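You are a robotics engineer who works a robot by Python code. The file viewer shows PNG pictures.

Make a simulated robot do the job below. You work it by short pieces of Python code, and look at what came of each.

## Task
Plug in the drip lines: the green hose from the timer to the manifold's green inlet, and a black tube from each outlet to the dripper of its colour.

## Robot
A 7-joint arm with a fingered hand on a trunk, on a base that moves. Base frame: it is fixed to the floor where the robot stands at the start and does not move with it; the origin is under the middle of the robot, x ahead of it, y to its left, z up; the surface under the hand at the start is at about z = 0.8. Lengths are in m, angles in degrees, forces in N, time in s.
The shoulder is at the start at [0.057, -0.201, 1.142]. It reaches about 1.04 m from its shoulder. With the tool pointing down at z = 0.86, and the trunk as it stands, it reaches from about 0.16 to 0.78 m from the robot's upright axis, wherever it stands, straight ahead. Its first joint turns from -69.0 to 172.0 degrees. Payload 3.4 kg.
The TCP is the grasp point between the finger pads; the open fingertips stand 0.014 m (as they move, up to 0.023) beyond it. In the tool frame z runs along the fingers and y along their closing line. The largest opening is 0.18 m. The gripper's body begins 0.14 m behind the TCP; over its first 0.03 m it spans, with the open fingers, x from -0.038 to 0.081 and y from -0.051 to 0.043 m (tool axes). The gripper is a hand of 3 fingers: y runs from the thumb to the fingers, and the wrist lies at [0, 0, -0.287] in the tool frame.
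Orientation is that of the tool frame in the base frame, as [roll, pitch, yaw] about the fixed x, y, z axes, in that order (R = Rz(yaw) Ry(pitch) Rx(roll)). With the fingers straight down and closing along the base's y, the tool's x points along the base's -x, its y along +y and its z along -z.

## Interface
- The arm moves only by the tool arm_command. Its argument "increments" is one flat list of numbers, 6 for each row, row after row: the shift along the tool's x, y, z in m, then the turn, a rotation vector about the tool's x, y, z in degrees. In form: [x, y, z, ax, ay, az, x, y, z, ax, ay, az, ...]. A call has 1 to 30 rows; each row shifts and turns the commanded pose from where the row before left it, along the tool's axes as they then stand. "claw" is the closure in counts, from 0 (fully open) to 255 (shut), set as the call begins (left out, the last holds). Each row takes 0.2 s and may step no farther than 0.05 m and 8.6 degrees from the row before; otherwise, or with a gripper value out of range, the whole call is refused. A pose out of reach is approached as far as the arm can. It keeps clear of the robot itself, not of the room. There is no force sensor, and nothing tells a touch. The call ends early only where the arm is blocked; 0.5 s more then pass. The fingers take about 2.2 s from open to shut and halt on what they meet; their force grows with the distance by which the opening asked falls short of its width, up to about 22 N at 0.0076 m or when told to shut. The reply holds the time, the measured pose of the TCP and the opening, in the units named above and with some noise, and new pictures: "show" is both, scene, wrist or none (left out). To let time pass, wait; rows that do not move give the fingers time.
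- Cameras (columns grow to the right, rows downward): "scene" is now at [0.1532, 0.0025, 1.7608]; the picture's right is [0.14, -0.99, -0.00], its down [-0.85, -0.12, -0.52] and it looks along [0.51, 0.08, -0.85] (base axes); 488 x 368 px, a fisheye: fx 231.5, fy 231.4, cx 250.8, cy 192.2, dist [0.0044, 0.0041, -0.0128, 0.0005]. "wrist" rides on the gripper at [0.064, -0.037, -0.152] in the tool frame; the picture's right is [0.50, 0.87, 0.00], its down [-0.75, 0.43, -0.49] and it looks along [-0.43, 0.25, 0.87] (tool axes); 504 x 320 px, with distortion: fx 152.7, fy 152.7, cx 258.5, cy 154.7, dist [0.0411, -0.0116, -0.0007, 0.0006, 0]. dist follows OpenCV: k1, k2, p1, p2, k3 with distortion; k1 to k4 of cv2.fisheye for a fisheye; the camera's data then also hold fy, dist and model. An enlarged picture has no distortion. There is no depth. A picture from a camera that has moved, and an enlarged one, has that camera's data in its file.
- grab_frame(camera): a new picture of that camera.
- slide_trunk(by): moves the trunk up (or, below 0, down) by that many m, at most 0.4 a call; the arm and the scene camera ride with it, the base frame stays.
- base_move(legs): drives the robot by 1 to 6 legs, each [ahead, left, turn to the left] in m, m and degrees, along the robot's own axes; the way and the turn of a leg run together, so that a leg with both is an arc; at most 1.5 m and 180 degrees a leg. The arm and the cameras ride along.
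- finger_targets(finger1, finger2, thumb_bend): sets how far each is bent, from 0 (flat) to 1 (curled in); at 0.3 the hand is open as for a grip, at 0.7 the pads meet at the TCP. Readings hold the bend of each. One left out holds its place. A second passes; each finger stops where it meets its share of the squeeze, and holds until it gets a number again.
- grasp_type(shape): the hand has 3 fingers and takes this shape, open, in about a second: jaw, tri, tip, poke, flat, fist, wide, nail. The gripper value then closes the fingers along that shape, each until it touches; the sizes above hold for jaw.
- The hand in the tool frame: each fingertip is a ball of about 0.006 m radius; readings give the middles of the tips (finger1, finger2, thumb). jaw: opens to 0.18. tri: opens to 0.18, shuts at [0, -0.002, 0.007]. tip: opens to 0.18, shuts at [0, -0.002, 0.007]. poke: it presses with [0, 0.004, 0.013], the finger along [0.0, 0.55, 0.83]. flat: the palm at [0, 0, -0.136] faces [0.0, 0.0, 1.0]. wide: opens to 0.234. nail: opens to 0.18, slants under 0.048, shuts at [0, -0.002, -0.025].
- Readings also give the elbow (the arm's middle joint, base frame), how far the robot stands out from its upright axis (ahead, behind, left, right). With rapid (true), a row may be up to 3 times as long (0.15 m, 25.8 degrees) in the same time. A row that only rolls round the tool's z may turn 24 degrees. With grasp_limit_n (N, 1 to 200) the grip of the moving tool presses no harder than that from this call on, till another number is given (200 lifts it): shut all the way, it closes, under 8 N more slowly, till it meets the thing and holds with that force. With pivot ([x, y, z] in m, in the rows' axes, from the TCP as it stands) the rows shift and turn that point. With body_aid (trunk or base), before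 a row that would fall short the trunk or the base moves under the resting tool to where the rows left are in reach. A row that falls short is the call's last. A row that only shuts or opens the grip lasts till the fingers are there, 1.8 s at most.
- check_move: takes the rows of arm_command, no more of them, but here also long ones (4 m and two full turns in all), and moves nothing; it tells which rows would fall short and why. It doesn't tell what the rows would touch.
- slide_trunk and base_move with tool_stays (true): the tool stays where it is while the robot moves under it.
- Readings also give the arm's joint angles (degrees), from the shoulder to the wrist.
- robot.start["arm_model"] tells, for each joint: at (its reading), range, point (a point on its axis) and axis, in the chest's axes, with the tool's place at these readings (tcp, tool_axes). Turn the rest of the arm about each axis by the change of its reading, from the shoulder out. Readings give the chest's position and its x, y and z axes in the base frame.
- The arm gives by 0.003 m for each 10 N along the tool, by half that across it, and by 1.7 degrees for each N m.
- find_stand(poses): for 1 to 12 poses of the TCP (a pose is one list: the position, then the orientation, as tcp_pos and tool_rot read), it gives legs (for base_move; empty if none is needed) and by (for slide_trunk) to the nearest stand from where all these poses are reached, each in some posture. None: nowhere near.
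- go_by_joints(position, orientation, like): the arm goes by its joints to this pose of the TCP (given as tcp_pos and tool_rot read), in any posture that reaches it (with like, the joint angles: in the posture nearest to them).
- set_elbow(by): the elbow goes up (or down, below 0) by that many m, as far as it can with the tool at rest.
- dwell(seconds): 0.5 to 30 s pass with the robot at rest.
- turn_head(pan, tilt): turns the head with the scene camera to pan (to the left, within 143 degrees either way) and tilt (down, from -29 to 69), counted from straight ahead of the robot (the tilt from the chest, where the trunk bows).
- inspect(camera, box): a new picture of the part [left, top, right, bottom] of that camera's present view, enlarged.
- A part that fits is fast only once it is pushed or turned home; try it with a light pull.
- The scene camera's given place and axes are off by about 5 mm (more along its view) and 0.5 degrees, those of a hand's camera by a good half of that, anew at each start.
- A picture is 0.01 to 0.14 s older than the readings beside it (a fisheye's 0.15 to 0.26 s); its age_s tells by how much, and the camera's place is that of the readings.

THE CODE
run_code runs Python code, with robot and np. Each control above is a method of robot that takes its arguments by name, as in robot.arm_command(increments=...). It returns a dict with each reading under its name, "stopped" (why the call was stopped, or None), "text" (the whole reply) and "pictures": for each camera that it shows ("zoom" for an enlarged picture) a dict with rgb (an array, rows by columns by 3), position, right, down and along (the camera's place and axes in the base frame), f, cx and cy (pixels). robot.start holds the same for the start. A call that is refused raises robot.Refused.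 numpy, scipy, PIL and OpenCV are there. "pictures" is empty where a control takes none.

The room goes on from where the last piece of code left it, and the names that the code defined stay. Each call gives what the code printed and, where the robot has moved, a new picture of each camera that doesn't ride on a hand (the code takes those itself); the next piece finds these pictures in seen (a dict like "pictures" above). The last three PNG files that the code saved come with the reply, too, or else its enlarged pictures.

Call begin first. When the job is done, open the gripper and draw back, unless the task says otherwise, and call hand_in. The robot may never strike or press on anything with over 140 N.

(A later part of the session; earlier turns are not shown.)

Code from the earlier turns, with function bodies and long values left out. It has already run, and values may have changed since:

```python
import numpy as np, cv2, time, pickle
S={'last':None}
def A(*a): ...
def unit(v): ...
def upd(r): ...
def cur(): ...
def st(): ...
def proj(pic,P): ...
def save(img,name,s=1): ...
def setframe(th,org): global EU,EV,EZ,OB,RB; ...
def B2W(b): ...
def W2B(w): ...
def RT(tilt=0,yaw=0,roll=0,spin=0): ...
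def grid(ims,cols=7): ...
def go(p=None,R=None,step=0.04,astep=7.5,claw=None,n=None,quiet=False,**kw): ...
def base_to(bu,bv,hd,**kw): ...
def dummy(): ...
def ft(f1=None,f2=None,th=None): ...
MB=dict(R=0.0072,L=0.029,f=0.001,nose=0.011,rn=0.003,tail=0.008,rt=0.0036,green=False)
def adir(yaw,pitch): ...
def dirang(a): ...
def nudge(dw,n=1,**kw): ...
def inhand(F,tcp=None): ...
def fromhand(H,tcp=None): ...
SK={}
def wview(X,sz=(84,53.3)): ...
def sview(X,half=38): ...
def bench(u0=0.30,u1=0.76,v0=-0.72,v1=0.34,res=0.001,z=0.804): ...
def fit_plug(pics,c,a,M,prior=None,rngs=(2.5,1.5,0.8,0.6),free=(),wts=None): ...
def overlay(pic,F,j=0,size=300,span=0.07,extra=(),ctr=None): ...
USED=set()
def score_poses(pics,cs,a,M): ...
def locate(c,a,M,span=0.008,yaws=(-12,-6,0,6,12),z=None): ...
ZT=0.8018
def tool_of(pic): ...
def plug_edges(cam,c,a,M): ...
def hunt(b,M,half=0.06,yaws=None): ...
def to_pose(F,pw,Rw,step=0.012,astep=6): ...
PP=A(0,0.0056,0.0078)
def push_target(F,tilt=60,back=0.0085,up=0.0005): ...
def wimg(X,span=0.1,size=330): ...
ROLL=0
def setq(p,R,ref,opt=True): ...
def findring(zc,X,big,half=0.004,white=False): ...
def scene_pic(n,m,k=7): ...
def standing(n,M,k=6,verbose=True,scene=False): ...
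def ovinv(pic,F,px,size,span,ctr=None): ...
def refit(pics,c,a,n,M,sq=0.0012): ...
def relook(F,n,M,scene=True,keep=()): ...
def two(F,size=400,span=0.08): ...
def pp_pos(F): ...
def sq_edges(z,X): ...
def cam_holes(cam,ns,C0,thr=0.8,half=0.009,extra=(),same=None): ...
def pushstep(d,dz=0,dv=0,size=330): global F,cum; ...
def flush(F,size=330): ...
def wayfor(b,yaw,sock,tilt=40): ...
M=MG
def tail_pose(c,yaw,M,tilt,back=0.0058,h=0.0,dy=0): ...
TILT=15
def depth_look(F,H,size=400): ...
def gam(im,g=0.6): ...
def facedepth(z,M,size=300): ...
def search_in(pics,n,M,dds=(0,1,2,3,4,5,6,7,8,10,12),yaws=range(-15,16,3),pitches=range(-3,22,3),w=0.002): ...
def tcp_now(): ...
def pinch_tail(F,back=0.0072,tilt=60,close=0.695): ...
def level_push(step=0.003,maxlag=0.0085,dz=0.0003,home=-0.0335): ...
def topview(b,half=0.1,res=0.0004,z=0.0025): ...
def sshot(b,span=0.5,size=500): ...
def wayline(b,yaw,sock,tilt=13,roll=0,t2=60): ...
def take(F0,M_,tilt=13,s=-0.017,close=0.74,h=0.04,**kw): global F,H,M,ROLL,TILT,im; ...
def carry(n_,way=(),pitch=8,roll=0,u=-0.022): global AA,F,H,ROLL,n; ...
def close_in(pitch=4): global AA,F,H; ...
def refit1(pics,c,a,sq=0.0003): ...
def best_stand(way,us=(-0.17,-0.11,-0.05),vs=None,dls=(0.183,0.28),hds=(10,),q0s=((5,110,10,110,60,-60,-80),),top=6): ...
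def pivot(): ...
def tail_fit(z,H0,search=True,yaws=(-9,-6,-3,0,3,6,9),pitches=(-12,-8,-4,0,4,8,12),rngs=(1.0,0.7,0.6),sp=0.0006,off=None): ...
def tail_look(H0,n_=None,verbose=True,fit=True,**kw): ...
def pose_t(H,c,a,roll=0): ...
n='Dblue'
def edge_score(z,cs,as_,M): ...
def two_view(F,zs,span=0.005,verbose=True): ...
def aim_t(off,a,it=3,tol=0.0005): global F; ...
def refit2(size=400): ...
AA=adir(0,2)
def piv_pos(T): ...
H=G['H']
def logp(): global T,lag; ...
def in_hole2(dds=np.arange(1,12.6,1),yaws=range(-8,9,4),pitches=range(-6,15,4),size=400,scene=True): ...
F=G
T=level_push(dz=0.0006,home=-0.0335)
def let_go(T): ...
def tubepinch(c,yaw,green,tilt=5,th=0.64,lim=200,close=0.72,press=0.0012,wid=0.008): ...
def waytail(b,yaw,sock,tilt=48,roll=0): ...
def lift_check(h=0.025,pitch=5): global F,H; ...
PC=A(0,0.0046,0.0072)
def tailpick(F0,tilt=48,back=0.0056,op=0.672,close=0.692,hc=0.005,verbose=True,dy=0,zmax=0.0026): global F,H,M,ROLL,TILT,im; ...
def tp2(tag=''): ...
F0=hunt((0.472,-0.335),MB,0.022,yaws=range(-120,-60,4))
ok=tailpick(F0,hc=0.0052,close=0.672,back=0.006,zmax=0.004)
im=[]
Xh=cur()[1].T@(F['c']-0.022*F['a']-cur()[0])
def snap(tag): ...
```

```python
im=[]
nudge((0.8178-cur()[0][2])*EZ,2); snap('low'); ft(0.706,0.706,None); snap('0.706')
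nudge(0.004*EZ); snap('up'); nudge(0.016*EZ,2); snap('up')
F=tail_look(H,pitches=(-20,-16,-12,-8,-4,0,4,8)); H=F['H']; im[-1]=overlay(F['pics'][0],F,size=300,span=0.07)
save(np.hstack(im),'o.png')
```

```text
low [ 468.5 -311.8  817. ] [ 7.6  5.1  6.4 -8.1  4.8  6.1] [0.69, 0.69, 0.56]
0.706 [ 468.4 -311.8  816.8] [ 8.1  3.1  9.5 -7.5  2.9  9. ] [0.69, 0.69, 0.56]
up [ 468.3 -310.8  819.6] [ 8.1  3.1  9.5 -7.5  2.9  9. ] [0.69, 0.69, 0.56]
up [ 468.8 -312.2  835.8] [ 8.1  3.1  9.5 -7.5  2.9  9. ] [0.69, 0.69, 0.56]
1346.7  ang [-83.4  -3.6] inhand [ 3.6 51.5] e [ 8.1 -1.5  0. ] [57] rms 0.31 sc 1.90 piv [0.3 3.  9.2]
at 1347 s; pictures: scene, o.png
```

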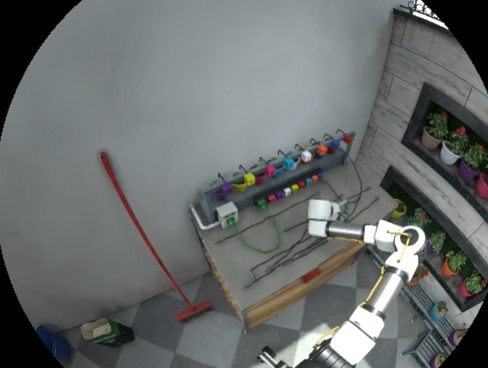

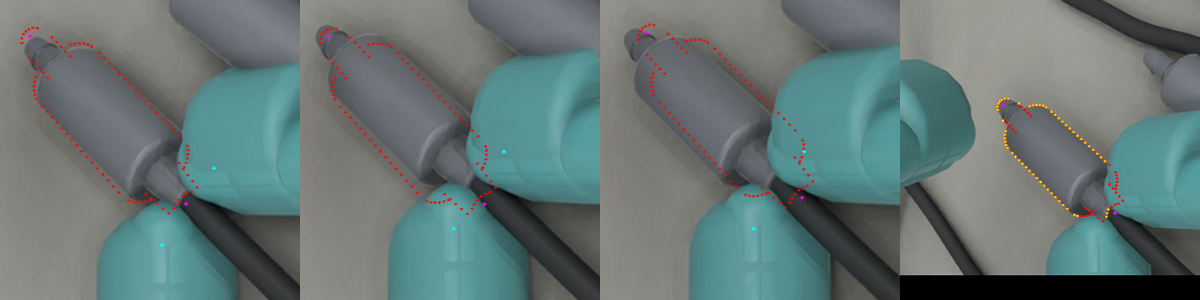

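```python
src='''
def width2(): T=np.array(S['last']['fingertips']); return T[0,0]-T[1,0]
def carry_t(n_,way=(),pitch=4,roll=0,u=-0.024):
    global n,F,H,ROLL,AA,im
    n=n_; ROLL=roll; AA=adir(0,pitch); im=[]
    for b,yw,pt,rl in way:
        p,R=pose_t(H,B2W(b),adir(yw,pt),rl); r=go(p,R,step=0.025,astep=8.5)
        if not r['ok']: print('carry short'); return False
    p,R=pose_t(H,SK[n]+RB@A(u,0,0)-M['nose']*AA,AA,ROLL); r=go(p,R,step=0.02,astep=8.5); print(r['ok'],'width %.1f'%(width2()*1000),S['last']['joint angles'])
    F=tail_look(H,n); im=[overlay(F['pics'][0],F,size=300,span=0.07,extra=[SK[n]])]
    if F['sc']<0.7 or F['n'][0]<20: return False
    H=F['H']; zs=scene_pic(n,F['c']-0.01*F['a']); G=two_view(F,zs); im=[overlay(G['pics'][j],G,j,size=400,span=0.07,extra=[SK[n]]) for j in (0,1)]; S['single']=F
    if G['n'][1]>=10: F=G; H=G['H']
    return r['ok']
'''
open('lib27.py','w').write(src); exec(src)
ok=carry_t('Morange',way=[([0.53,-0.33,0.85],-50,4,0),([0.61,-0.33,0.85],-15,4,-10)],roll=-15); print(ok)
im.append(sshot([0.55,-0.25,0.88],0.7,400)); save(np.hstack(im),'o.png')
```

```text
True width 15.6 [54.2, 102.7, -74.5, 76.1, -19.2, 6.1, -72.5]
1351.2 holes 4 True tip [-24.6  -0.3  -0.1] ang [-1.7  3.4] inhand [ 1.9 52.7] e [ 8.6 -1.6  0.5] [57] rms 0.77 sc 1.83 piv [0.3 3.  9.2]
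two views: t [0.5 2. ] sc 1.91 [56, 49] rms 0.66 tip [-23.5  -0.1  -1.3] [-1.8  3.8] e [ 9.6 -1.4 -1.1] sd [0.08 0.04 0.09 0.15 0.29]
True
at 1351 s; pictures: scene, o.png
```

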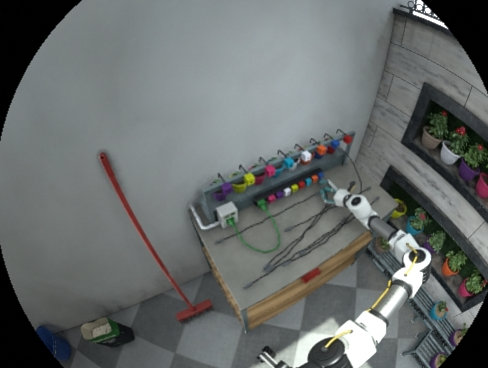

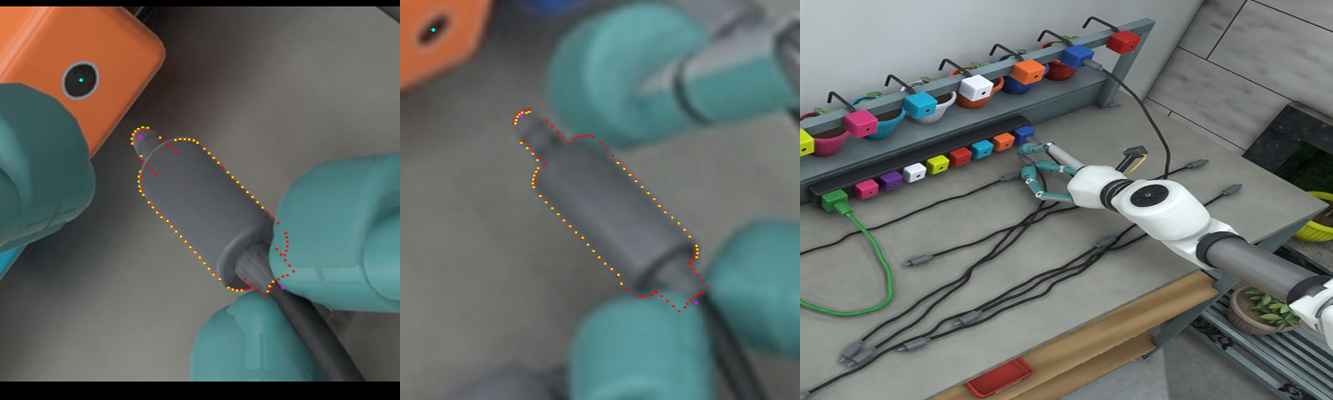

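```python
src='''
def approach():
    global F,H,im,AA
    AA=adir(0,1); aim_t([-0.004,0,0],AA,it=2,tol=0.0008); rig=F['tip'].copy(); G=refit2(300); im=[G['img']]
    ok=G['n'][0]>=20 and np.linalg.norm((G['tip']-rig)[1:])<0.003 and G['rms']<1.2
    if ok:
        if G['n'][1]<10: print('scene poor'); G['tip']=(G['tip']+rig)/2
        F=G; H=G['H']
    return ok and np.hypot(*F['tip'][1:])<0.003 and -0.007<F['tip'][0]<-0.0015
def push_in(maxlag=0.006,step=0.0028,nmax=8):
    global T,lag
    T=tcp_now(); t0=T['tcp'][0].copy(); q=piv_pos(T); e=np.clip(F['e'],-0.0015,0.0015); tgt=A(0,-0.6*e[1],-0.6*e[2]); back=F['e'][0]
    d=A(0.002-F['tip'][0],-F['tip'][1],-F['tip'][2]); nudge(RB@(d*A(0.45,1,1))); nudge(RB@(d*A(0.55,0,0))); cum=d[0]
    for i in range(nmax):
        T=tcp_now(); lag=cum-(T['tcp'][0]-t0)@EU; q=piv_pos(T); tp=np.array(S['last']['fingertips'])[:2]
        print('  cmd %.1f lag %.1f piv'%(cum*1000,lag*1000),(q*1000).round(1),(tp*1000).round().ravel())
        if i==0: im.append(overlay(T['pic'],dict(c=SK[n].copy(),a=EU,M=M),None,size=300,span=0.07,ctr=SK[n]-0.018*EU))
        if lag>maxlag or abs(tp[0,1]-tp[1,1])>0.0045 or tp[0,0]-tp[1,0]>0.0205 or (q[0]>-0.0345 and lag>0.0035) or q[0]>-0.031: break
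        ev,ez=(tgt-q)[1:]; s_=step if np.hypot(ev,ez)<0.0022 else 0.001
        nudge(RB@A(s_,0.7*ev*(abs(ev)>0.0005),0.8*ez*(abs(ez)>0.0005))); cum+=s_
    S['lag']=lag; im.append(overlay(T['pic'],dict(c=SK[n].copy(),a=EU,M=M),None,size=300,span=0.07,ctr=SK[n]-0.018*EU)); return q
'''
open('lib28.py','w').write(src); exec(src)
ok=approach(); print(ok)
if ok: q=push_in()
save(np.hstack(im),'o.png')
```

```text
aim [-3.8 -1.1  0.5] [-0.3  0.8] 4 True
  aim [-3.2 -0.  -0. ] [-0.2  0.8] 4 True
two views: t [2.  2.5] sc 1.58 [49, 40] rms 0.69 tip [-2.3  0.2 -0.3] [-0.   0.8] e [10.5 -1.3 -1.4] sd [0.09 0.04 0.1  0.15 0.32]
True
  cmd 4.3 lag 0.6 piv [-48.7   2.4  -0.2] [ 8.  3. 10. -8.  3.  9.]
  cmd 7.1 lag 1.2 piv [-47.   -0.4   0.2] [ 8.  4.  9. -8.  3.  9.]
  cmd 9.9 lag 1.4 piv [-45.1   0.5   1.1] [ 8.  5.  9. -7.  3.  8.]
  cmd 12.7 lag 2.0 piv [-43.4   0.6   0.6] [ 8.  5.  9. -7.  5.  8.]
  cmd 15.5 lag 2.8 piv [-41.6  -0.3  -0.3] [ 8.  6.  9. -6.  6. 10.]
  cmd 18.3 lag 1.1 piv [-36.8   2.2   3.3] [ 7.  3.  7. -8.  3.  7.]
  cmd 19.3 lag 0.8 piv [-36.5   0.9   0.5] [ 6.  7.  9. -7.  7.  9.]
  cmd 22.1 lag 1.5 piv [-34.3   0.7  -1. ] [ 8.  5.  8. -7.  7.  9.]
at 1359 s; pictures: scene, o.png
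```

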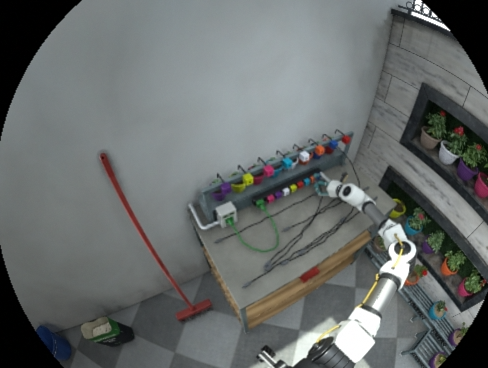

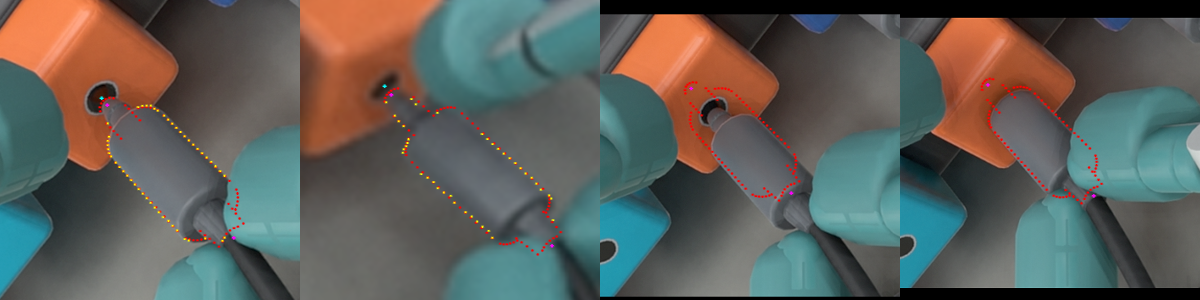

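```python
nudge(0.0028*EU); T=tcp_now(); print((piv_pos(T)*1000).round(1),S['last']['fingertips'][:2]); S['lag']=0.003
G=let_go(T); save(G['img'],'o.png')
```

```text
[-31.3   0.3   1.9] [[0.0079, 0.0065, 0.0084], [-0.0052, 0.0057, 0.0083]]
in hole [10.  0. -6.] 1.76 1.31 [47, 28] rms 0.75 gap 0.4 tip [11.4  0.4 -0.3] [-0.  -2.2]
at 1364 s; pictures: scene, o.png
```

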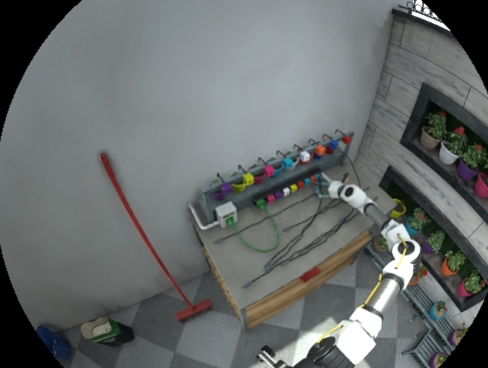

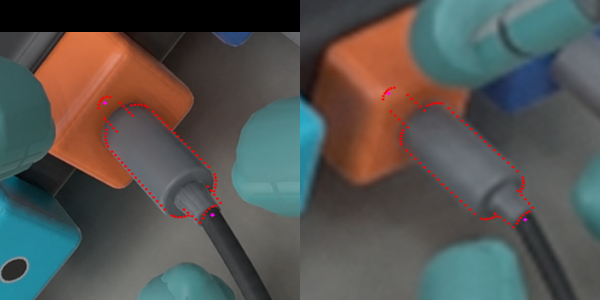

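```python
USED.add('Morange')
def retreat(dv=0.04):
    p,R=cur(); b=W2B(p); nudge(-0.03*EU+0.035*EZ+0.25*dv*EV,3); return go(B2W([0.50,b[1]+dv,max(b[2]+0.08,0.98)]),RT(45,0,0,-90),step=0.03)
r=retreat(); print(r['ok']); r=go(B2W([0.45,-0.36,1.15]),RT(40,-20,0,-80)); print(r['ok']); st()
save(bench(),'o.png')
```

```text
True
True
t 1370.5 p [0.4954, -0.2852, 1.1504] rot [-140.3, 6.5, -108.7] w 0.0332 q [30.4, 141.4, -58.4, 71.0, -13.2, 50.3, -25.7] base [-0.1614, 0.3776, 18.9] trunk [-0.187, 0.355]
at 1371 s; pictures: scene, o.png
```

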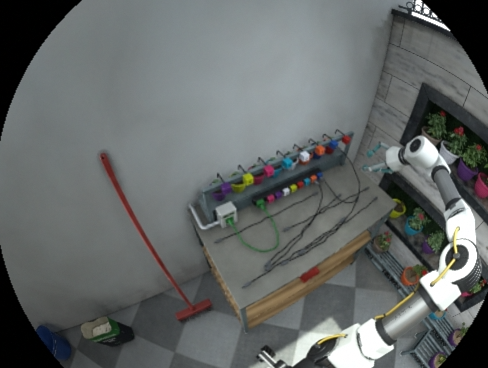

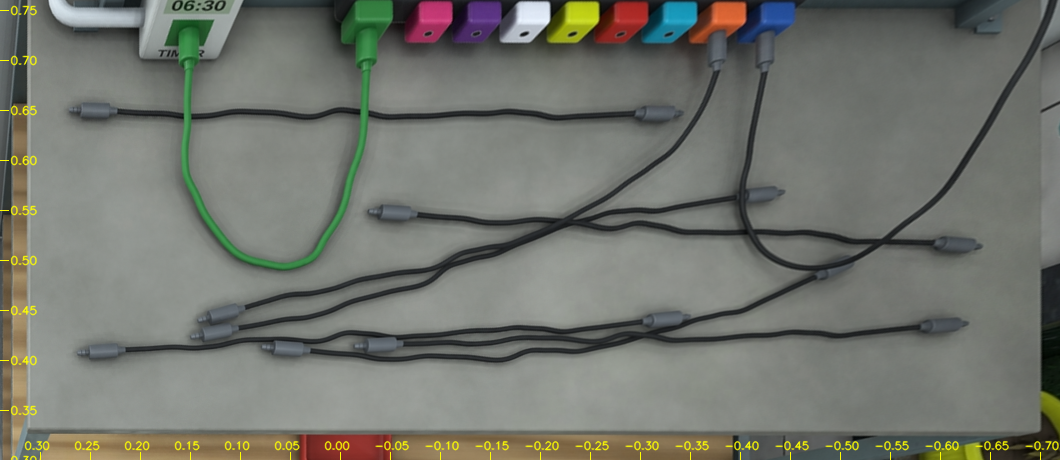

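```python
Q0S=((5,110,10,110,60,-60,-80),(5,110,10,110,-60,60,60),(5,110,10,110,-20,60,-60),(5,110,10,110,120,-40,-150))
o=best_stand(waytail((0.451,0.094),105,'Dorange'),us=(-0.2,-0.11),vs=(0.1,0.25,0.4),dls=(0.183,0.3),hds=(10,),q0s=Q0S,top=10)
```

```text
29 (-0.11, 0.25, 10, 0.183) elbow v -0.31 [ -22.  112.   18.   96.  -22.   71. -100.] [ -37.  112.   19.   96.  -20.   62. -111.] [-15.  95.  46.  64. -82.  62. -15.]
29 (-0.11, 0.25, 10, 0.183) elbow v -0.31 [ -22.  112.   18.   96.  -22.   71. -100.] [ -37.  112.   19.   96.  -20.   62. -111.] [-15.  95.  46.  64. -82.  62. -15.]
18 (-0.11, 0.4, 10, 0.183) elbow v -0.16 [ -11.  107.    4.   79.  -24.   89. -112.] [ -27.  107.    6.   79.  -21.   80. -123.] [-35. 109.  30.  20. -30.  63. -54.]
17 (-0.11, 0.1, 10, 0.183) elbow v -0.46 [-36. 124.  32. 103. -17.  54. -92.] [ -49.  124.   33.  103.  -17.   46. -102.] [ -7.  98.  38.  86. -93.  60.  12.]
17 (-0.11, 0.1, 10, 0.183) elbow v -0.46 [-36. 124.  33. 103. -17.  54. -92.] [ -49.  124.   33.  103.  -17.   46. -102.] [ -7.  98.  38.  86. -93.  60.  12.]
16 (-0.2, 0.25, 10, 0.183) elbow v -0.30 [ -38.  124.   25.   77.  -11.   76. -109.] [ -50.  124.   26.   77.   -9.   69. -118.] [-24. 117.  15.  46. -34.  45. -33.]
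16 (-0.2, 0.25, 10, 0.183) elbow v -0.30 [ -38.  124.   25.   77.  -11.   76. -109.] [ -50.  124.   26.   77.   -9.   69. -118.] [-24. 117.  15.  46. -34.  45. -33.]
13 (-0.11, 0.4, 10, 0.183) elbow v -0.16 [ 79.  82. -63.  76. -46. 101. -97.] [  70.   82.  -69.   75.  -44.   91. -108.] [ 111.   69.  -34.   15. -114.   76.  -52.]
10 (-0.2, 0.1, 10, 0.183) elbow v -0.43 [-44. 133.  36.  84.  -9.  62. -99.] [ -56.  133.   36.   84.   -8.   55. -108.] [-11. 129.  -1.  72. -38.  30. -11.]
10 (-0.2, 0.1, 10, 0.183) elbow v -0.43 [-44. 133.  36.  84.  -9.  62. -99.] [ -56.  133.   36.   84.   -8.   55. -108.] [-11. 129.  -1.  72. -38.  30. -11.]
at 1371 s; pictures: none, as the robot has not moved
```

```python
src=open('lib22.py').read().replace("ft(close,close,None); print(S['last']['fingertips'][:2],S['last']['bend']); im.append(wimg(c-0.01*a,0.07,300)); return True",
"""ft(0.684,0.684,None); tp2('a'); ft(close,close,None); tp2('b'); z0=cur()[0][2]; dz=float(np.clip(pose(c,yaw,0.0025)[0][2]-z0,0.0015,0.004))
    nudge(dz*EZ); ft(0.706,0.706,None); tp2('c z %.1f %.1f'%(z0*1000,cur()[0][2]*1000)); im.append(wimg(c-0.01*a,0.07,300)); return True""").replace('back=0.0056','back=0.0058').replace('hc=0.005,','hc=0.0054,')
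open('lib22.py','w').write(src); exec(src)
r=go(B2W([0.42,-0.12,1.05]),RT(45,30,0,-90)); print(r['ok'])
base_to(-0.11,0.25,10); ft(0.64,0.64,0.56)
print(setq(B2W([0.46,0.05,0.93]),RT(48,105,0,-90),[-22,112,18,96,-22,71,-100]))
r=go(B2W([0.462,0.05,0.87]),RT(48,105,0,-90))
F0=hunt((0.447,0.112),MB,0.02,yaws=range(80,130,4)); ims=[cv2.resize(F0['img'],(300,300))]; ok=False
if F0['sc']>1.2 and np.linalg.norm(W2B(F0['c']-0.014*F0['a'])[:2]-A(0.447,0.112))<0.009:
    ok=tailpick(F0); print(ok)
    if ok: ok=lift_check(); print(ok)
    ims+=im
save(np.hstack(ims),'o.png'); st()
```

```text
True
base [-0.1057  0.2552  9.93  ]
setq [ -21.  111.   16.   90.  -22.   76. -103.] e 0.000 m 36 zmin 0.93 umax 0.48 0.52
t 1382.6 p [0.4458, 0.1202, 0.9306] rot [-132.1, 0.2, 23.9] w 0.0357 q [-19.6, 110.9, 14.5, 91.0, -22.3, 76.6, -103.1] base [-0.1447, 0.2332, 19.0] trunk [-0.187, 0.356]
True
hunt [0.445 0.129 0.809] 104 1.38
tailpick err mm: s 0.4 y -0.8 z 0.6 [51] plug z 8.3 [[0.0114, 0.0057, 0.0068], [-0.0114, 0.0041, 0.0072]]
a [ 11.4   5.7   6.8  -9.7   4.3   7.   -0.4 -37.6   8. ] [0.67, 0.68, 0.56]
b [  3.1   3.2   8.3 -11.3   4.6   6.7  -0.4 -37.6   8. ] [0.7, 0.68, 0.56]
c z 816.9 816.2 [  6.5   2.8   7.8  -8.    4.3   7.1  -0.4 -37.6   8. ] [0.69, 0.69, 0.56]
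True
1395.6  ang [109.2  -7.4] inhand [ 3.  61.4] e [ 7.3 -2.8  0.3] [29] rms 0.53 sc 0.83 piv [-0.8  3.6  7.4]
width 14.5 [[0.0065, 0.0028, 0.0078], [-0.008, 0.0043, 0.0071]]
False
t 1395.6 p [0.4357, 0.1629, 0.8375] rot [-126.0, 0.7, 25.0] w 0.0261 q [-38.7, 112.7, 19.3, 92.9, -14.4, 66.8, -114.7] base [-0.1447, 0.2332, 19.0] trunk [-0.187, 0.356]
at 1396 s; pictures: scene, o.png
```

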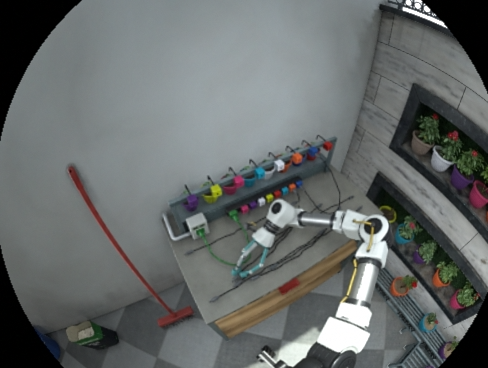

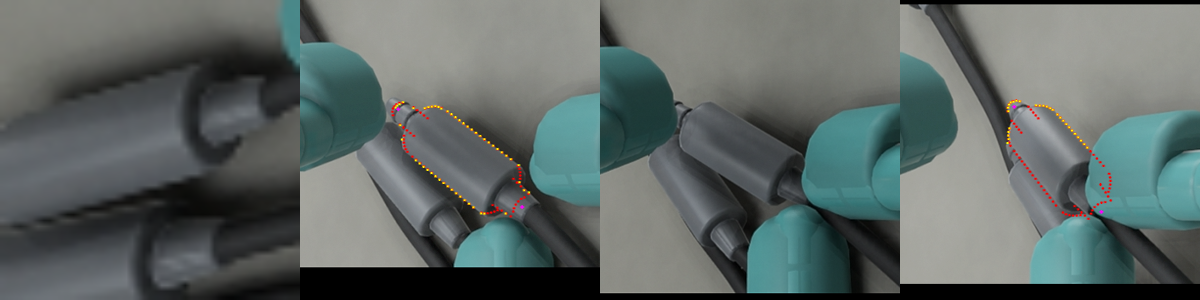

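```python
p,R=pose_t(H,B2W([0.50,-0.03,0.87]),adir(85,0)); r=go(p,R,step=0.02); print(r['ok'])
F=tail_look(H,pitches=(-20,-16,-12,-8,-4,0,4,8,12)); H=F['H']; tp2()
zs=sview(F['c']-0.012*F['a'],30)
save(np.hstack([overlay(F['pics'][0],F,size=400,span=0.07),overlay(zs,F,None,size=400,span=0.1)]),'o.png')
```

```text
True
1398.6  ang [77.6 11.9] inhand [-4.  49.7] e [ 5.8 -3.  -0.4] [14] rms 1.18 sc 0.71 piv [-0.8  3.6  7.4]
 [  6.5   2.8   7.8  -8.    4.3   7.1  -0.4 -37.6   8. ] [0.69, 0.69, 0.56]
at 1399 s; pictures: scene, o.png
```

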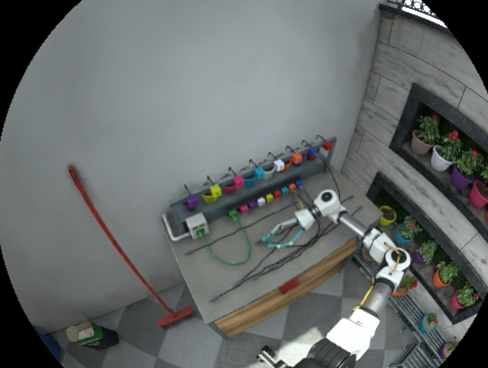

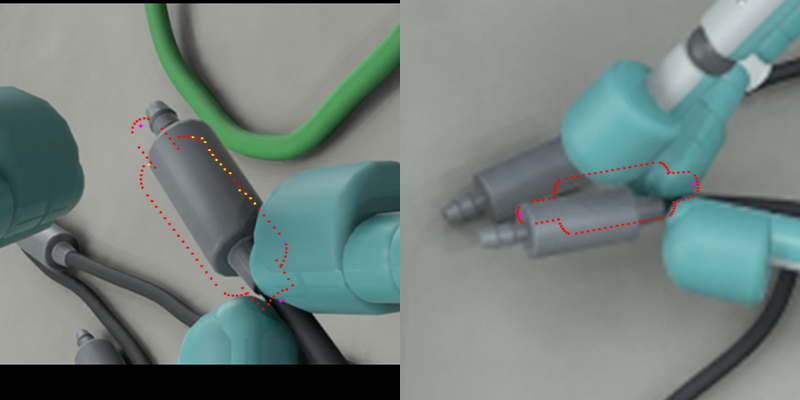

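```python
def put_down(b,yaw,tilt=None,h=0.009):
    R=RT(TILT if tilt is None else tilt,yaw,0,-90); X=B2W([b[0],b[1],ZT+h]); r=go(X+0.03*EZ-R@pivot(),R,step=0.02); r=go(X-R@pivot(),R,step=0.01); ft(0.66,0.66,None); nudge(0.02*EZ,2)
    return go(X+0.055*EZ-0.035*adir(yaw,0)-R@PC,R)
put_down((0.472,0.092),92,tilt=48,h=0.011)
F0=hunt((0.471,0.12),MB,0.028,yaws=range(60,130,4)); ims=[cv2.resize(F0['img'],(300,300)),sshot([0.5,0.0,0.82],0.6,300)]
save(np.hstack(ims),'o.png')
```

```text
hunt [0.465 0.132 0.809] 100 1.48
at 1405 s; pictures: scene, o.png
```

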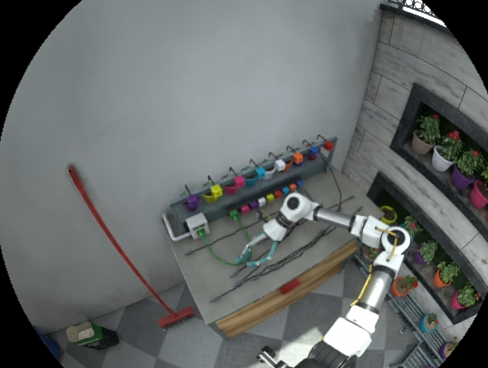

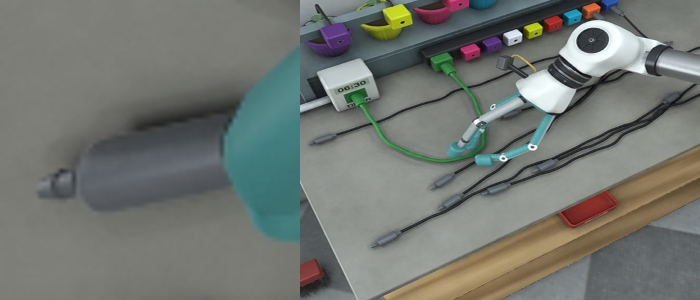

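```python
src=open('lib23.py').read().replace("for b in (4,5,6,7,8) for l in (-1.5,-0.75,0,0.75,1.5)","for b in (4,5.5,7,8.5,10,11.5,13,14.5,16) for l in (-2.25,-1.5,-0.75,0,0.75,1.5)").replace("(e@a-M['L']-0.006)/0.002","(e@a-M['L']-0.008)/0.005").replace("(G[:,1]/0.001)**2","((G[:,1]+0.0008)/0.001)**2")
open('lib23.py','w').write(src); exec(src)
ok=tailpick(F0,tilt=45,back=0.0052); print(ok)
if ok: ok=lift_check(); print(ok)
save(np.hstack(im),'o.png'); st()
```

```text
tailpick err mm: s 1.0 y 0.2 z 0.5 [70] plug z 4.8 [[0.011, 0.006, 0.0071], [-0.0112, 0.0059, 0.0067]]
a [ 10.1   4.7   6.8  -9.6   4.9   7.5  -0.4 -37.6   8. ] [0.68, 0.68, 0.56]
b [  9.1   4.9   7.4  -7.5   5.    7.6  -0.4 -37.6   8. ] [0.69, 0.69, 0.56]
c z 816.2 818.0 [  6.2   7.7   7.2  -6.6   7.5   6.7  -0.4 -37.6   8. ] [0.68, 0.68, 0.56]
True
1416.2  ang [96.7 -4.5] inhand [-5.7 55.5] e [ 8.6 -0.9 -0.1] [3] rms 0.92 sc 0.24 piv [-0.2  2.9  7.8]
width 11.4 [[0.0055, 0.0025, 0.0074], [-0.0059, 0.0033, 0.0082]]
False
t 1416.2 p [0.4557, 0.1646, 0.8391] rot [-129.1, -0.3, 21.2] w 0.0255 q [-37.4, 111.6, 21.5, 93.3, -18.1, 63.6, -109.3] base [-0.1447, 0.2332, 19.0] trunk [-0.187, 0.356]
at 1416 s; pictures: scene, o.png
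```

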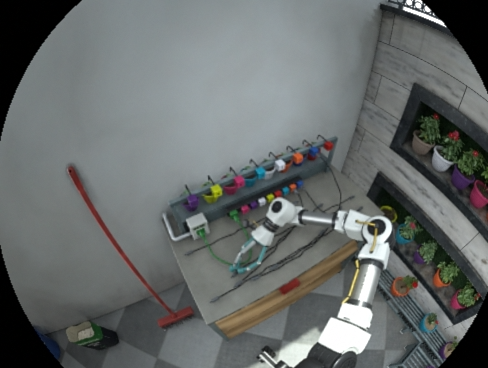

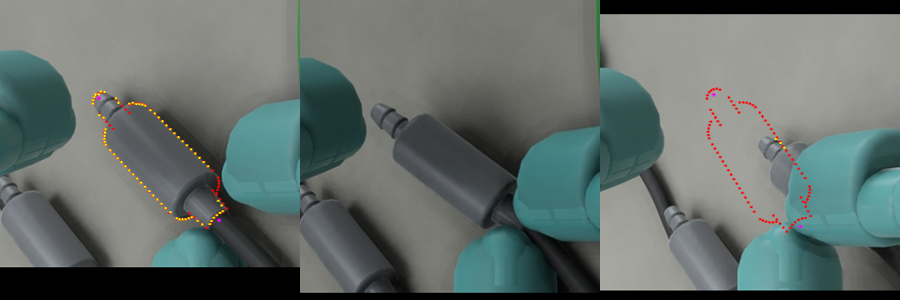

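```python
src='''
PB=A(0,0.0072,0.0072)
def bodypick(F0,tilt=45,s=-0.0215,op=0.648,close=0.69,hc=0.0055,dy=0,zmax=0.0026):
    global M,TILT,ROLL,F,H,im
    M=MB; TILT=tilt; ROLL=0; S['hole']=None; im=[]; S['back']=-s-M['L']
    ft(op-0.03,op-0.03,0.56); ft(op,op,None)
    def pose(c,yaw,h):
        R=RT(tilt,yaw+dy,0,-90); X=c+s*adir(yaw,0); X[2]=ZT+hc+h; return X-R@PB,R
    c=F0['c'].copy(); yaw=dirang(F0['a'])[0]
    p,R=pose(c,yaw,0.035); r=go(p,R,step=0.03)
    if not r['ok']: return False
    p,R=pose(c,yaw,0.019); r=go(p-0.012*adir(yaw,0),R,step=0.012)
    F=locate(c,adir(yaw,0),M,span=0.006,yaws=(-8,-4,0,4,8)); im=[overlay(F['pic'],F,size=300,span=0.07)]
    if F['n'][0]<24 or F['sc']<0.9: print('plug not found well',F['sc'],F['n']); return False
    c=F['c'].copy(); yaw=dirang(F['a'])[0]; a=adir(yaw,0); lf=np.cross(EZ,a); p,R=pose(c,yaw,0.013); to_pose(dict(tcp=tool_of(F['pic'])),p,R,step=0.015)
    def look(h):
        G=locate(c,a,M,span=0.003,yaws=(-3,0,3)); tcp=tool_of(G['pic']); e=G['c']+s*G['a']-(tcp[0]+tcp[1]@PB)
        G['tcp']=tcp; return G,e@a,e@lf,(tcp[0][2]+cur()[0][2])/2-pose(c,yaw,h)[0][2]
    for j in range(3):
        G,es,ey,ez=look(0.013)
        if abs(es)<0.0014 and abs(ey)<0.0011: break
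        nudge(0.85*(es*a+ey*lf)-0.7*ez*EZ); ez=cur()[0][2]-p[2]
    nudge(-(0.013+ez)*EZ,2); G,es,ey,ez=look(0)
    print('bodypick err mm: s %.1f y %.1f z %.1f'%(es*1000,ey*1000,ez*1000),G['n'],'plug z %.1f'%((G['c'][2]-ZT)*1000),S['last']['fingertips'][:2])
    T=np.array(S['last']['fingertips'])
    if ez>0.0009 and min(T[:2,1])>0.0072: nudge(-min(ez,0.002)*EZ); G,es,ey,ez=look(0); print('   now s %.1f y %.1f z %.1f'%(es*1000,ey*1000,ez*1000),S['last']['fingertips'][:2])
    F=G; F['H']=inhand(F,F['tcp']); H=F['H']; im=[overlay(F['pic'],F,size=300,span=0.07)]; T=np.array(S['last']['fingertips'])
    if abs(es)>0.003 or abs(ey)>0.0025 or ez>zmax or abs(T[0,1]-T[1,1])>0.004: print('not at the place'); return False
    ft(0.668,0.668,None); tp2('a'); ft(close,close,None); tp2('b z %.1f'%(cur()[0][2]*1000)); im.append(wimg(c-0.01*a,0.07,300)); return True
def tail_fit(z,H0,search=True,yaws=(-9,-6,-3,0,3,6,9),pitches=(-12,-8,-4,0,4,8,12),rngs=(1.0,0.7,0.6),sp=0.0006):
    tcp=tool_of(z); X=tcp[0]+tcp[1]@pivot(); c,a=fromhand(H0,tcp); y0,p0=dirang(a); sc=0; b0=S['back']*1000
    if search:
        G=np.array([(b0+b,l,0) for b in (-4.5,-3,-1.5,0,1.5,3,4.5,6) for l in (-2.25,-1.5,-0.75,0,0.75,1.5)])/1000; best=(-99,)
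        for dy in yaws:
            for dp in pitches:
                aa=adir(y0+dy,p0+dp); lf=unit(np.cross(EZ,aa)); C=X+(M['L']+G[:,:1])*aa+G[:,1:2]*lf
                s_=score_poses([z],C,aa,M)-0.004*((dy/3)**2+(dp/4)**2+((G[:,1]+0.0008)/0.001)**2); j=int(np.argmax(s_))
                if s_[j]>best[0]: best=(s_[j],C[j],aa)
        sc,c,a=best
    def pr(c,a):
        e=c-X; lf=unit(np.cross(EZ,a)); return [(e@a-M['L']-S['back']-0.0015)/0.005,e@lf/0.0012,(e@np.cross(a,lf)+0.0006)/sp]
    F=fit_plug([z],c,a,M,rngs=rngs,prior=pr); F['tcp']=tcp; F['H']=inhand(F,tcp); F['sc']=sc; e=F['c']-X; lf=unit(np.cross(EZ,F['a']))
    F['e']=A(e@F['a']-M['L'],e@lf,e@np.cross(F['a'],lf)); at=F['H'][1]; F['inh']=(np.degrees(np.arcsin(-at[0])),np.degrees(np.arctan2(at[2],-at[1]))); return F
def lift_check(h=0.025,pitch=4):
    global F,H
    c,a=fromhand(H); p,R=pose_t(H,c+h*EZ,adir(dirang(a)[0],pitch)); go(p,R,step=0.008)
    F=tail_look(H); H=F['H']; im.append(overlay(F['pics'][0],F,size=300,span=0.07)); w=width2(); tp2('width %.1f'%(w*1000))
    return F['sc']>0.8 and F['n'][0]>=20 and (0.0145<w<0.0195 if S['back']>0 else 0.0205<w<0.0265)
'''
open('lib29.py','w').write(src); exec(src)
ft(0.65,0.65,None); r=go(B2W([0.475,0.06,0.875]),RT(45,100,0,-90))
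F0=hunt((0.467,0.118),MB,0.025,yaws=range(70,130,4))
ok=bodypick(F0); print(ok)
if ok: ok=lift_check(); print(ok)
save(np.hstack(im),'o.png'); st()
```

```text
hunt [0.464 0.129 0.809] 106 1.59
bodypick err mm: s 1.0 y 1.0 z 0.7 [68] plug z 6.3 [[0.0172, 0.0087, 0.0071], [-0.0167, 0.0085, 0.0068]]
a [ 12.5   6.8   6.8 -14.7   8.1   6.8  -0.4 -37.6   8. ] [0.67, 0.65, 0.56]
b z 818.5 [  7.    6.    8.  -14.1   5.3   8.5  -0.4 -37.6   8. ] [0.69, 0.66, 0.56]
True
1428.2  ang [103.8   4.3] inhand [-4.1 45.6] e [-3.4 -1.1 -1.2] [52] rms 0.52 sc 1.75 piv [-4.9  9.   8.5]
width 22.2 [  6.2   9.1   7.4 -16.    9.    9.6  -0.4 -37.6   8. ] [0.69, 0.64, 0.56]
True
t 1428.2 p [0.4522, 0.1769, 0.8413] rot [-130.3, 0.2, 26.6] w 0.0314 q [-40.6, 116.0, 23.9, 91.0, -17.2, 66.7, -111.9] base [-0.1447, 0.2332, 19.0] trunk [-0.187, 0.356]
at 1428 s; pictures: scene, o.png
```

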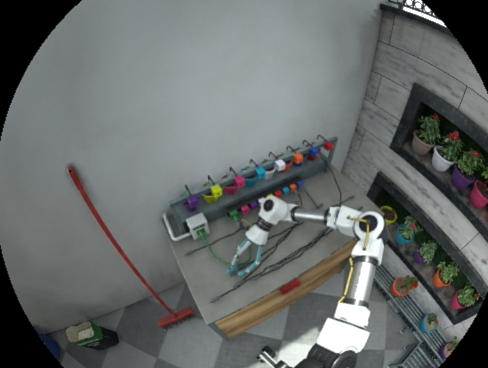

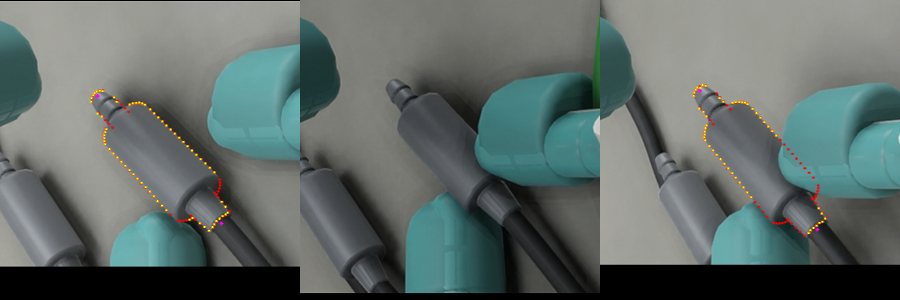

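```python
ok=carry_t('Dorange',way=[([0.48,0.02,0.89],85,8,0),([0.53,-0.16,0.97],45,12,0),([0.60,-0.30,1.02],12,10,0)],pitch=8,roll=0); print(ok); tp2()
im.append(sshot([0.55,-0.25,0.92],0.7,im[0].shape[0])); save(np.hstack(im),'o.png')
```

```text
True width 20.7 [-19.8, 85.0, 59.6, 71.6, -87.1, 62.9, -20.0]
1435.6 holes 5 True tip [-27.4  -0.2   8.9] ang [-2.3 17.4] inhand [-6.3 36.2] e [-2.9 -1.9 -0.5] [18] rms 0.86 sc 0.55 piv [-5.6  8.8  7.8]
False
 [  4.7   8.7   5.9 -16.    9.    9.6  -0.4 -37.6   8. ] [0.69, 0.64, 0.56]
at 1436 s; pictures: scene, o.png
```

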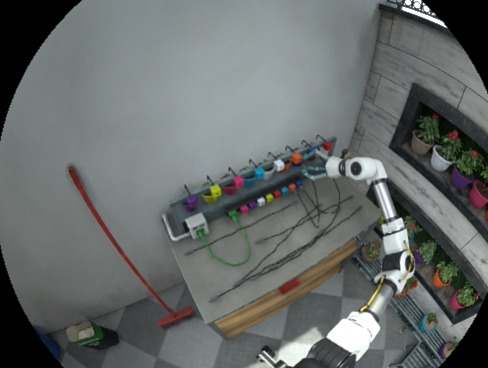

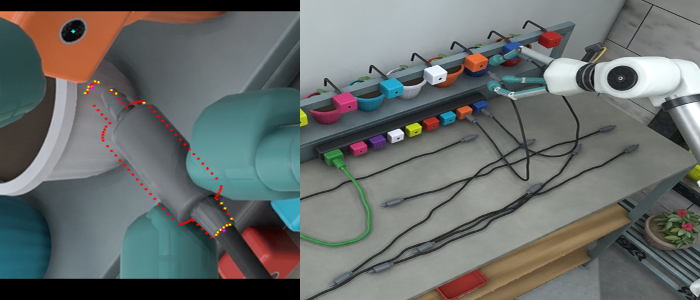

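```python
src='''
def wide2(zw,zs,H0,yaws=range(-18,19,3),pitches=range(-16,25,4),verbose=True):
    tcp=tool_of(zw); X=tcp[0]+tcp[1]@pivot(); c,a=fromhand(H0,tcp); y0,p0=dirang(a); b0=S['back']; cand=[]
    # coarse: fast batch score, then both views
    G=np.array([(b0*1000+b,l,0) for b in (-3,-1,1,3,5) for l in (-3,-1.5,0,1.5)])/1000
    edge_score(zw,[c],[a],M); gx,gy=zw['gx'],zw['gy']; Hh,W=gx.shape[:2]; pm=zw['pm0']
    for dy in yaws:
        for dp in pitches:
            aa=adir(y0+dy,p0+dp); lf=unit(np.cross(EZ,aa)); C=X+(M['L']+G[:,:1])*aa+G[:,1:2]*lf; P,N,K=plug_edges(zw['position'],C[0],aa,M)
            nn=proj(zw,P+N*0.001)-proj(zw,P); sc=np.linalg.norm(nn,axis=1)[:,None]; nn/=sc; uv=proj(zw,(P[None]+(C-C[0])[:,None]).reshape(-1,3)).reshape(len(C),-1,2)
            at=lambda im,q:im[q[...,1].round().astype(int).clip(0,Hh-1),q[...,0].round().astype(int).clip(0,W-1)]
            m=np.linalg.norm(at(gx,uv)*nn[None,:,:1]+at(gy,uv)*nn[None,:,1:],axis=-1); s=(np.sqrt(np.minimum(m,9))*(at(pm,uv-nn*sc*1.0)>0)*~at(zw['teal'],uv+nn*sc*0.7)).mean(1); j=int(np.argmax(s)); cand.append((s[j],C[j],aa))
    cand.sort(key=lambda t:-t[0]); s,c,a=cand[0]
    def pr(c,a):
        e=c-X; lf=unit(np.cross(EZ,a)); return [(e@a-M['L']-S['back']-0.0015)/0.005,e@lf/0.002,(e@np.cross(a,lf)+0.0006)/0.001]
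    F=fit_plug([zw],c,a,M,rngs=(1.2,0.8,0.6),prior=pr); F['tcp']=tcp; F['ow']=[]; F['sc']=s
    if verbose: print('wide %.2f'%s,F['n'],np.round(dirang(F['a']),1),(RB.T@(F['c']+M['nose']*F['a']-SK[n])*1000).round(1))
    return two_view(F,zs)
'''
open('lib30.py','w').write(src); exec(src)
zw=F['pics'][0]; zs=scene_pic(n,F['c']-0.01*F['a']); G=wide2(zw,zs,H)
save(np.hstack([overlay(G['pics'][j],G,j,size=450,span=0.08,extra=[SK[n]]) for j in (0,1)]),'o.png'); print(S['last']['time'])
```

```text
wide 1.26 [27] [-0.3  8.4] [-26.9   0.4   3.2]
two views: t [ 4.5 -1. ] sc 1.99 [26, 8] rms 0.46 tip [-25.1   1.3   1.3] [-1.4 10.2] e [-2.3 -0.8 -3.8] sd [0.11 0.09 0.17 0.22 0.34]
1435.6
at 1436 s; pictures: o.png
```

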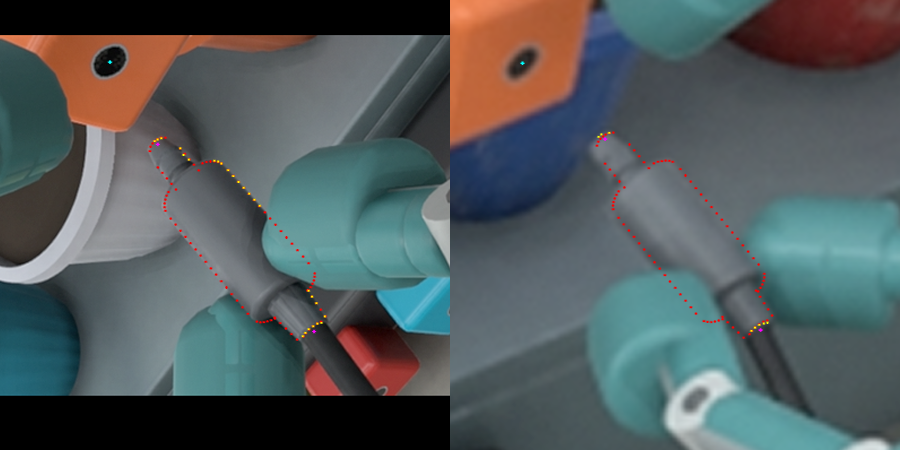

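```python
src='''
def depth_quick(z):
    dds=np.arange(0,12.6,0.5); best=(-9,)
    edge_score(z,[SK[n]],[EU],M); gx,gy=z['gx'],z['gy']; Hh,W=gx.shape[:2]; pm=z['pm0']
    for yw in (-4,-2,0,2,4):
        for pt in (-2,1,4):
            aa=adir(yw,pt); C=SK[n]+(dds[:,None]/1000-M['nose'])*aa; P,N,K=plug_edges(z['position'],C[12],aa,M); k=(K!=2)&(K!=3); P=P[k]; N=N[k]; wt=np.where(K[k]==0,1.0,2.0)
            nn=proj(z,P+N*0.001)-proj(z,P); sc=np.linalg.norm(nn,axis=1)[:,None]; nn/=sc; uv=proj(z,(P[None]+(C-C[12])[:,None]).reshape(-1,3)).reshape(len(C),-1,2)
            at=lambda im,q:im[q[...,1].round().astype(int).clip(0,Hh-1),q[...,0].round().astype(int).clip(0,W-1)]
            m=np.linalg.norm(at(gx,uv)*nn[None,:,:1]+at(gy,uv)*nn[None,:,1:],axis=-1); s=(wt*np.sqrt(np.minimum(m,9))*(at(pm,uv-nn*sc*1.0)>0)*~at(z['teal'],uv+nn*sc*0.7)).sum(1)/wt.sum(); j=int(np.argmax(s))
            if s[j]>best[0]: best=(s[j],dds[j],yw,pt)
    return best
def push_in(maxlag=0.006,step=0.0028,nmax=9):
    global T,lag,DEP
    T=tcp_now(); t0=T['tcp'][0].copy(); q=piv_pos(T); e=np.clip(F['e'],-0.0035,0.0035); tgt=A(0,-0.8*e[1],-0.8*e[2]); body=S['back']<0
    d=A(0.002-F['tip'][0],-F['tip'][1],-F['tip'][2]); nudge(RB@(d*A(0.45,1,1))); nudge(RB@(d*A(0.55,0,0))); cum=d[0]; nh=0
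    for i in range(nmax):
        T=tcp_now(); lag=cum-(T['tcp'][0]-t0)@EU; q=piv_pos(T); tp=np.array(S['last']['fingertips'])[:2]; dq=depth_quick(T['pic']); DEP=dq[1]
        print('  cmd %.1f lag %.1f piv'%(cum*1000,lag*1000),(q*1000).round(1),(tp*1000).round().ravel(),'depth',np.round(dq,1))
        if i==0: im.append(overlay(T['pic'],dict(c=SK[n].copy(),a=EU,M=M),None,size=300,span=0.07,ctr=SK[n]-0.018*EU))
        nh=nh+1 if DEP>=10.5 else 0; w=tp[0,0]-tp[1,0]
        if nh>=2 or lag>maxlag or abs(tp[0,1]-tp[1,1])>0.005: break
        if body and (w<0.0185 or q[0]+(M['nose']-DEP/1000)>-0.012): break
        if not body and (w>0.0205 or q[0]>-0.031): break
        ev,ez=(tgt-q)[1:]; s_=step if np.hypot(ev,ez)<0.0022 else 0.001
        nudge(RB@A(s_,0.7*ev*(abs(ev)>0.0005),0.8*ez*(abs(ez)>0.0005))); cum+=s_
    S['lag']=lag; im.append(overlay(T['pic'],dict(c=SK[n].copy(),a=EU,M=M),None,size=300,span=0.07,ctr=SK[n]-0.018*EU)); return q
'''
open('lib31.py','w').write(src); exec(src)
F=G; H=G['H']
ok=approach(); print(ok); tp2()
if ok: q=push_in()
save(np.hstack(im),'o.png')
```

```text
aim [-3.2  0.2  0.8] [0.2 1.1] 4 True
  aim [-3.7  0.4 -0.5] [0.2 1. ] 4 True
two views: t [2.  1.5] sc 1.93 [24, 15] rms 0.64 tip [-3.1  0.8 -0.6] [0.7 1. ] e [-1.7 -0.8 -3.9] sd [0.08 0.06 0.11 0.26 0.37]
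True
 [  4.7   8.7   5.9 -16.    9.    9.6  -0.4 -37.6   8. ] [0.69, 0.64, 0.56]
  cmd 5.1 lag 0.8 piv [-36.8   0.3   3.2] [  5.   9.   6. -16.   9.  10.] depth [1.4 1.5 0.  4. ]
  cmd 7.9 lag 1.0 piv [-34.5   0.7   1.9] [  5.  10.   7. -16.  10.  10.] depth [1.6 3.  0.  4. ]
  cmd 10.7 lag 2.1 piv [-33.4   0.3   2.4] [  4.  12.   7. -15.  10.  10.] depth [1.5 4.  0.  4. ]
  cmd 13.5 lag 2.2 piv [-31.3   0.8   2.3] [  4.  12.   7. -18.  12.  10.] depth [1.5 6.  0.  4. ]
  cmd 16.3 lag 3.2 piv [-30.3   0.7   2. ] [  4.  13.   7. -18.  12.   9.] depth [1.4 6.5 0.  4. ]
  cmd 19.1 lag 3.9 piv [-29.1   0.8   2. ] [  3.  14.   7. -16.  14.  10.] depth [ 1.4  6.5 -2.   4. ]
  cmd 21.9 lag 4.3 piv [-26.8   0.7   2.7] [  3.  14.   7. -16.  14.  10.] depth [ 1.4  7.  -2.   4. ]
  cmd 24.7 lag 5.2 piv [-24.8   0.8   2.9] [  3.  14.   7. -16.  14.  10.] depth [ 1.5  7.5 -2.   4. ]
  cmd 27.5 lag 5.0 piv [-21.5   0.9   2.5] [  3.  13.   7. -16.  14.  10.] depth [ 1.7  7.5 -2.   4. ]
at 1444 s; pictures: scene, o.png
```

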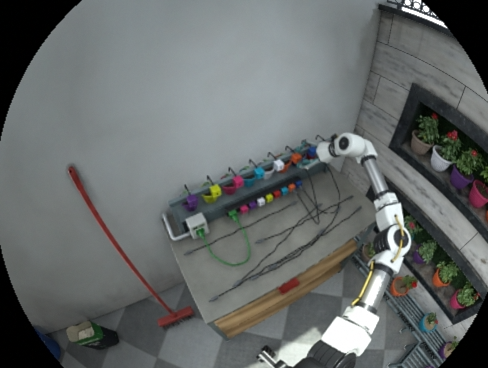

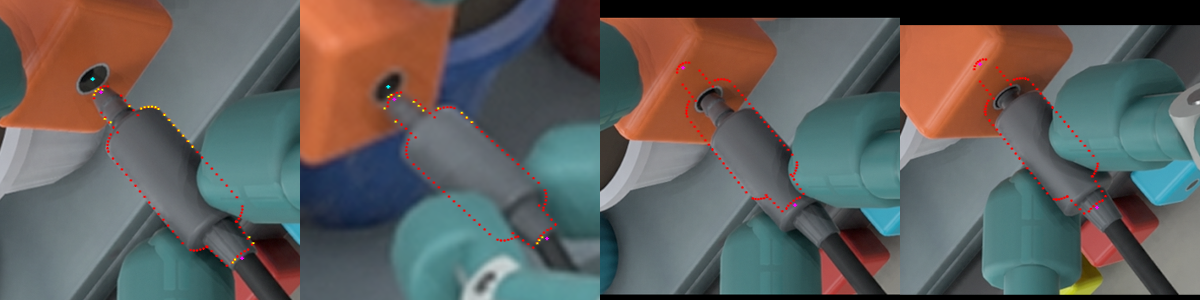

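```python
src='''
def stage2(roll=0,tilt=60,release=True):
    global F,T,G,im
    if release:
        nudge(-max(S['lag'],0.001)*EU,2); ft(0.645,0.645,0.58); nudge(-0.012*EU+0.005*EZ,2)
    R=RT(tilt,0,roll,-90); X=SK[n]+RB@A(-0.052,0,0.008); r=go(X-R@PP,R,step=0.01)
    G=in_hole2(size=300); im=[G['img']]
    if G['gap']<0.001 or G['sc']<1.0: return G
    p,R_=push_target(G,tilt=tilt,back=0.0068,up=0); X=p+R_@PP
    to_pose(G,X+0.004*EZ-0.003*EU-R@PP,R)
    for i in range(4):
        T=tcp_now(); e=X-(T['tcp'][0]+T['tcp'][1]@PP); eb=RB.T@e
        if abs(eb[0])<0.0011 and abs(eb[1])<0.0008 and abs(eb[2])<0.0008: break
        nudge(e*(1 if i==0 else 0.8))
    print('pinch err',(eb*1000).round(1),i); ft(0.68,0.68,None); ft(0.696,0.696,None); tp2()
    T=tcp_now(); t0=T['tcp'][0].copy(); cum=0; nh=0
    for i in range(8):
        q=piv_pos(T); ev,ez=-q[1],0.0006-q[2]; s_=0.0028 if np.hypot(ev,ez)<0.0025 else 0.001
        nudge(RB@A(s_,0.7*ev*(abs(ev)>0.0005),0.7*ez*(abs(ez)>0.0005))); cum+=s_
        T=tcp_now(); lag=cum-(T['tcp'][0]-t0)@EU; q=piv_pos(T); tp=np.array(S['last']['fingertips'])[:2]; dq=depth_quick(T['pic'])
        print('  cmd %.1f lag %.1f piv'%(cum*1000,lag*1000),(q*1000).round(1),(tp*1000).round().ravel(),'depth',np.round(dq,1))
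        nh=nh+1 if dq[1]>=10.5 else 0
        if nh>=2 or lag>0.009 or abs(tp[0,1]-tp[1,1])>0.005 or tp[0,0]-tp[1,0]>0.0215 or q[0]>-0.0305: break
    S['lag']=lag; G=let_go(T); im.append(G['img']); return G
'''
open('lib32.py','w').write(src); exec(src)
G=stage2(); save(np.hstack(im),'o.png'); st()
```

```text
in hole [ 7. -2.  4.] 1.87 1.97 [28, 22] rms 0.86 gap 4.0 tip [ 7.8 -0.3  0.6] [-2.4  4.7]
pinch err [-0.6 -0.3 -0.3] 2
 [  7.9   3.6   7.   -6.7   3.9   6.9   0.  -35.4   8.1] [0.69, 0.69, 0.57]
  cmd 2.8 lag 1.7 piv [-36.8  -0.5  -1.7] [ 9.  5.  8. -8.  5.  8.] depth [ 1.5  8.5 -2.   4. ]
  cmd 5.6 lag 2.5 piv [-36.1  -0.1  -1.7] [ 9.  7.  8. -7.  7.  8.] depth [ 1.3  8.   2.  -2. ]
  cmd 8.4 lag 4.1 piv [-32.9   0.2   1.5] [ 8.  3.  8. -8.  4.  8.] depth [ 1.1 12.5 -2.  -2. ]
  cmd 11.2 lag 1.9 piv [-31.8   0.8  -1.4] [ 8.  8.  6. -9.  8.  6.] depth [ 1.2 12.5 -2.   1. ]
in hole [ 2.  2. -4.] 1.47 2.19 [21, 9] rms 0.90 gap 7.3 tip [ 4.5  0.3 -0.1] [ 1.8 -2.7]
t 1459.4 p [0.7037, -0.2423, 1.0461] rot [-119.8, 0.1, -81.0] w 0.032 q [-19.0, 83.0, 56.3, 75.8, -90.2, 53.3, -13.8] base [-0.1447, 0.2332, 19.0] trunk [-0.187, 0.356]
at 1459 s; pictures: scene, o.png
```

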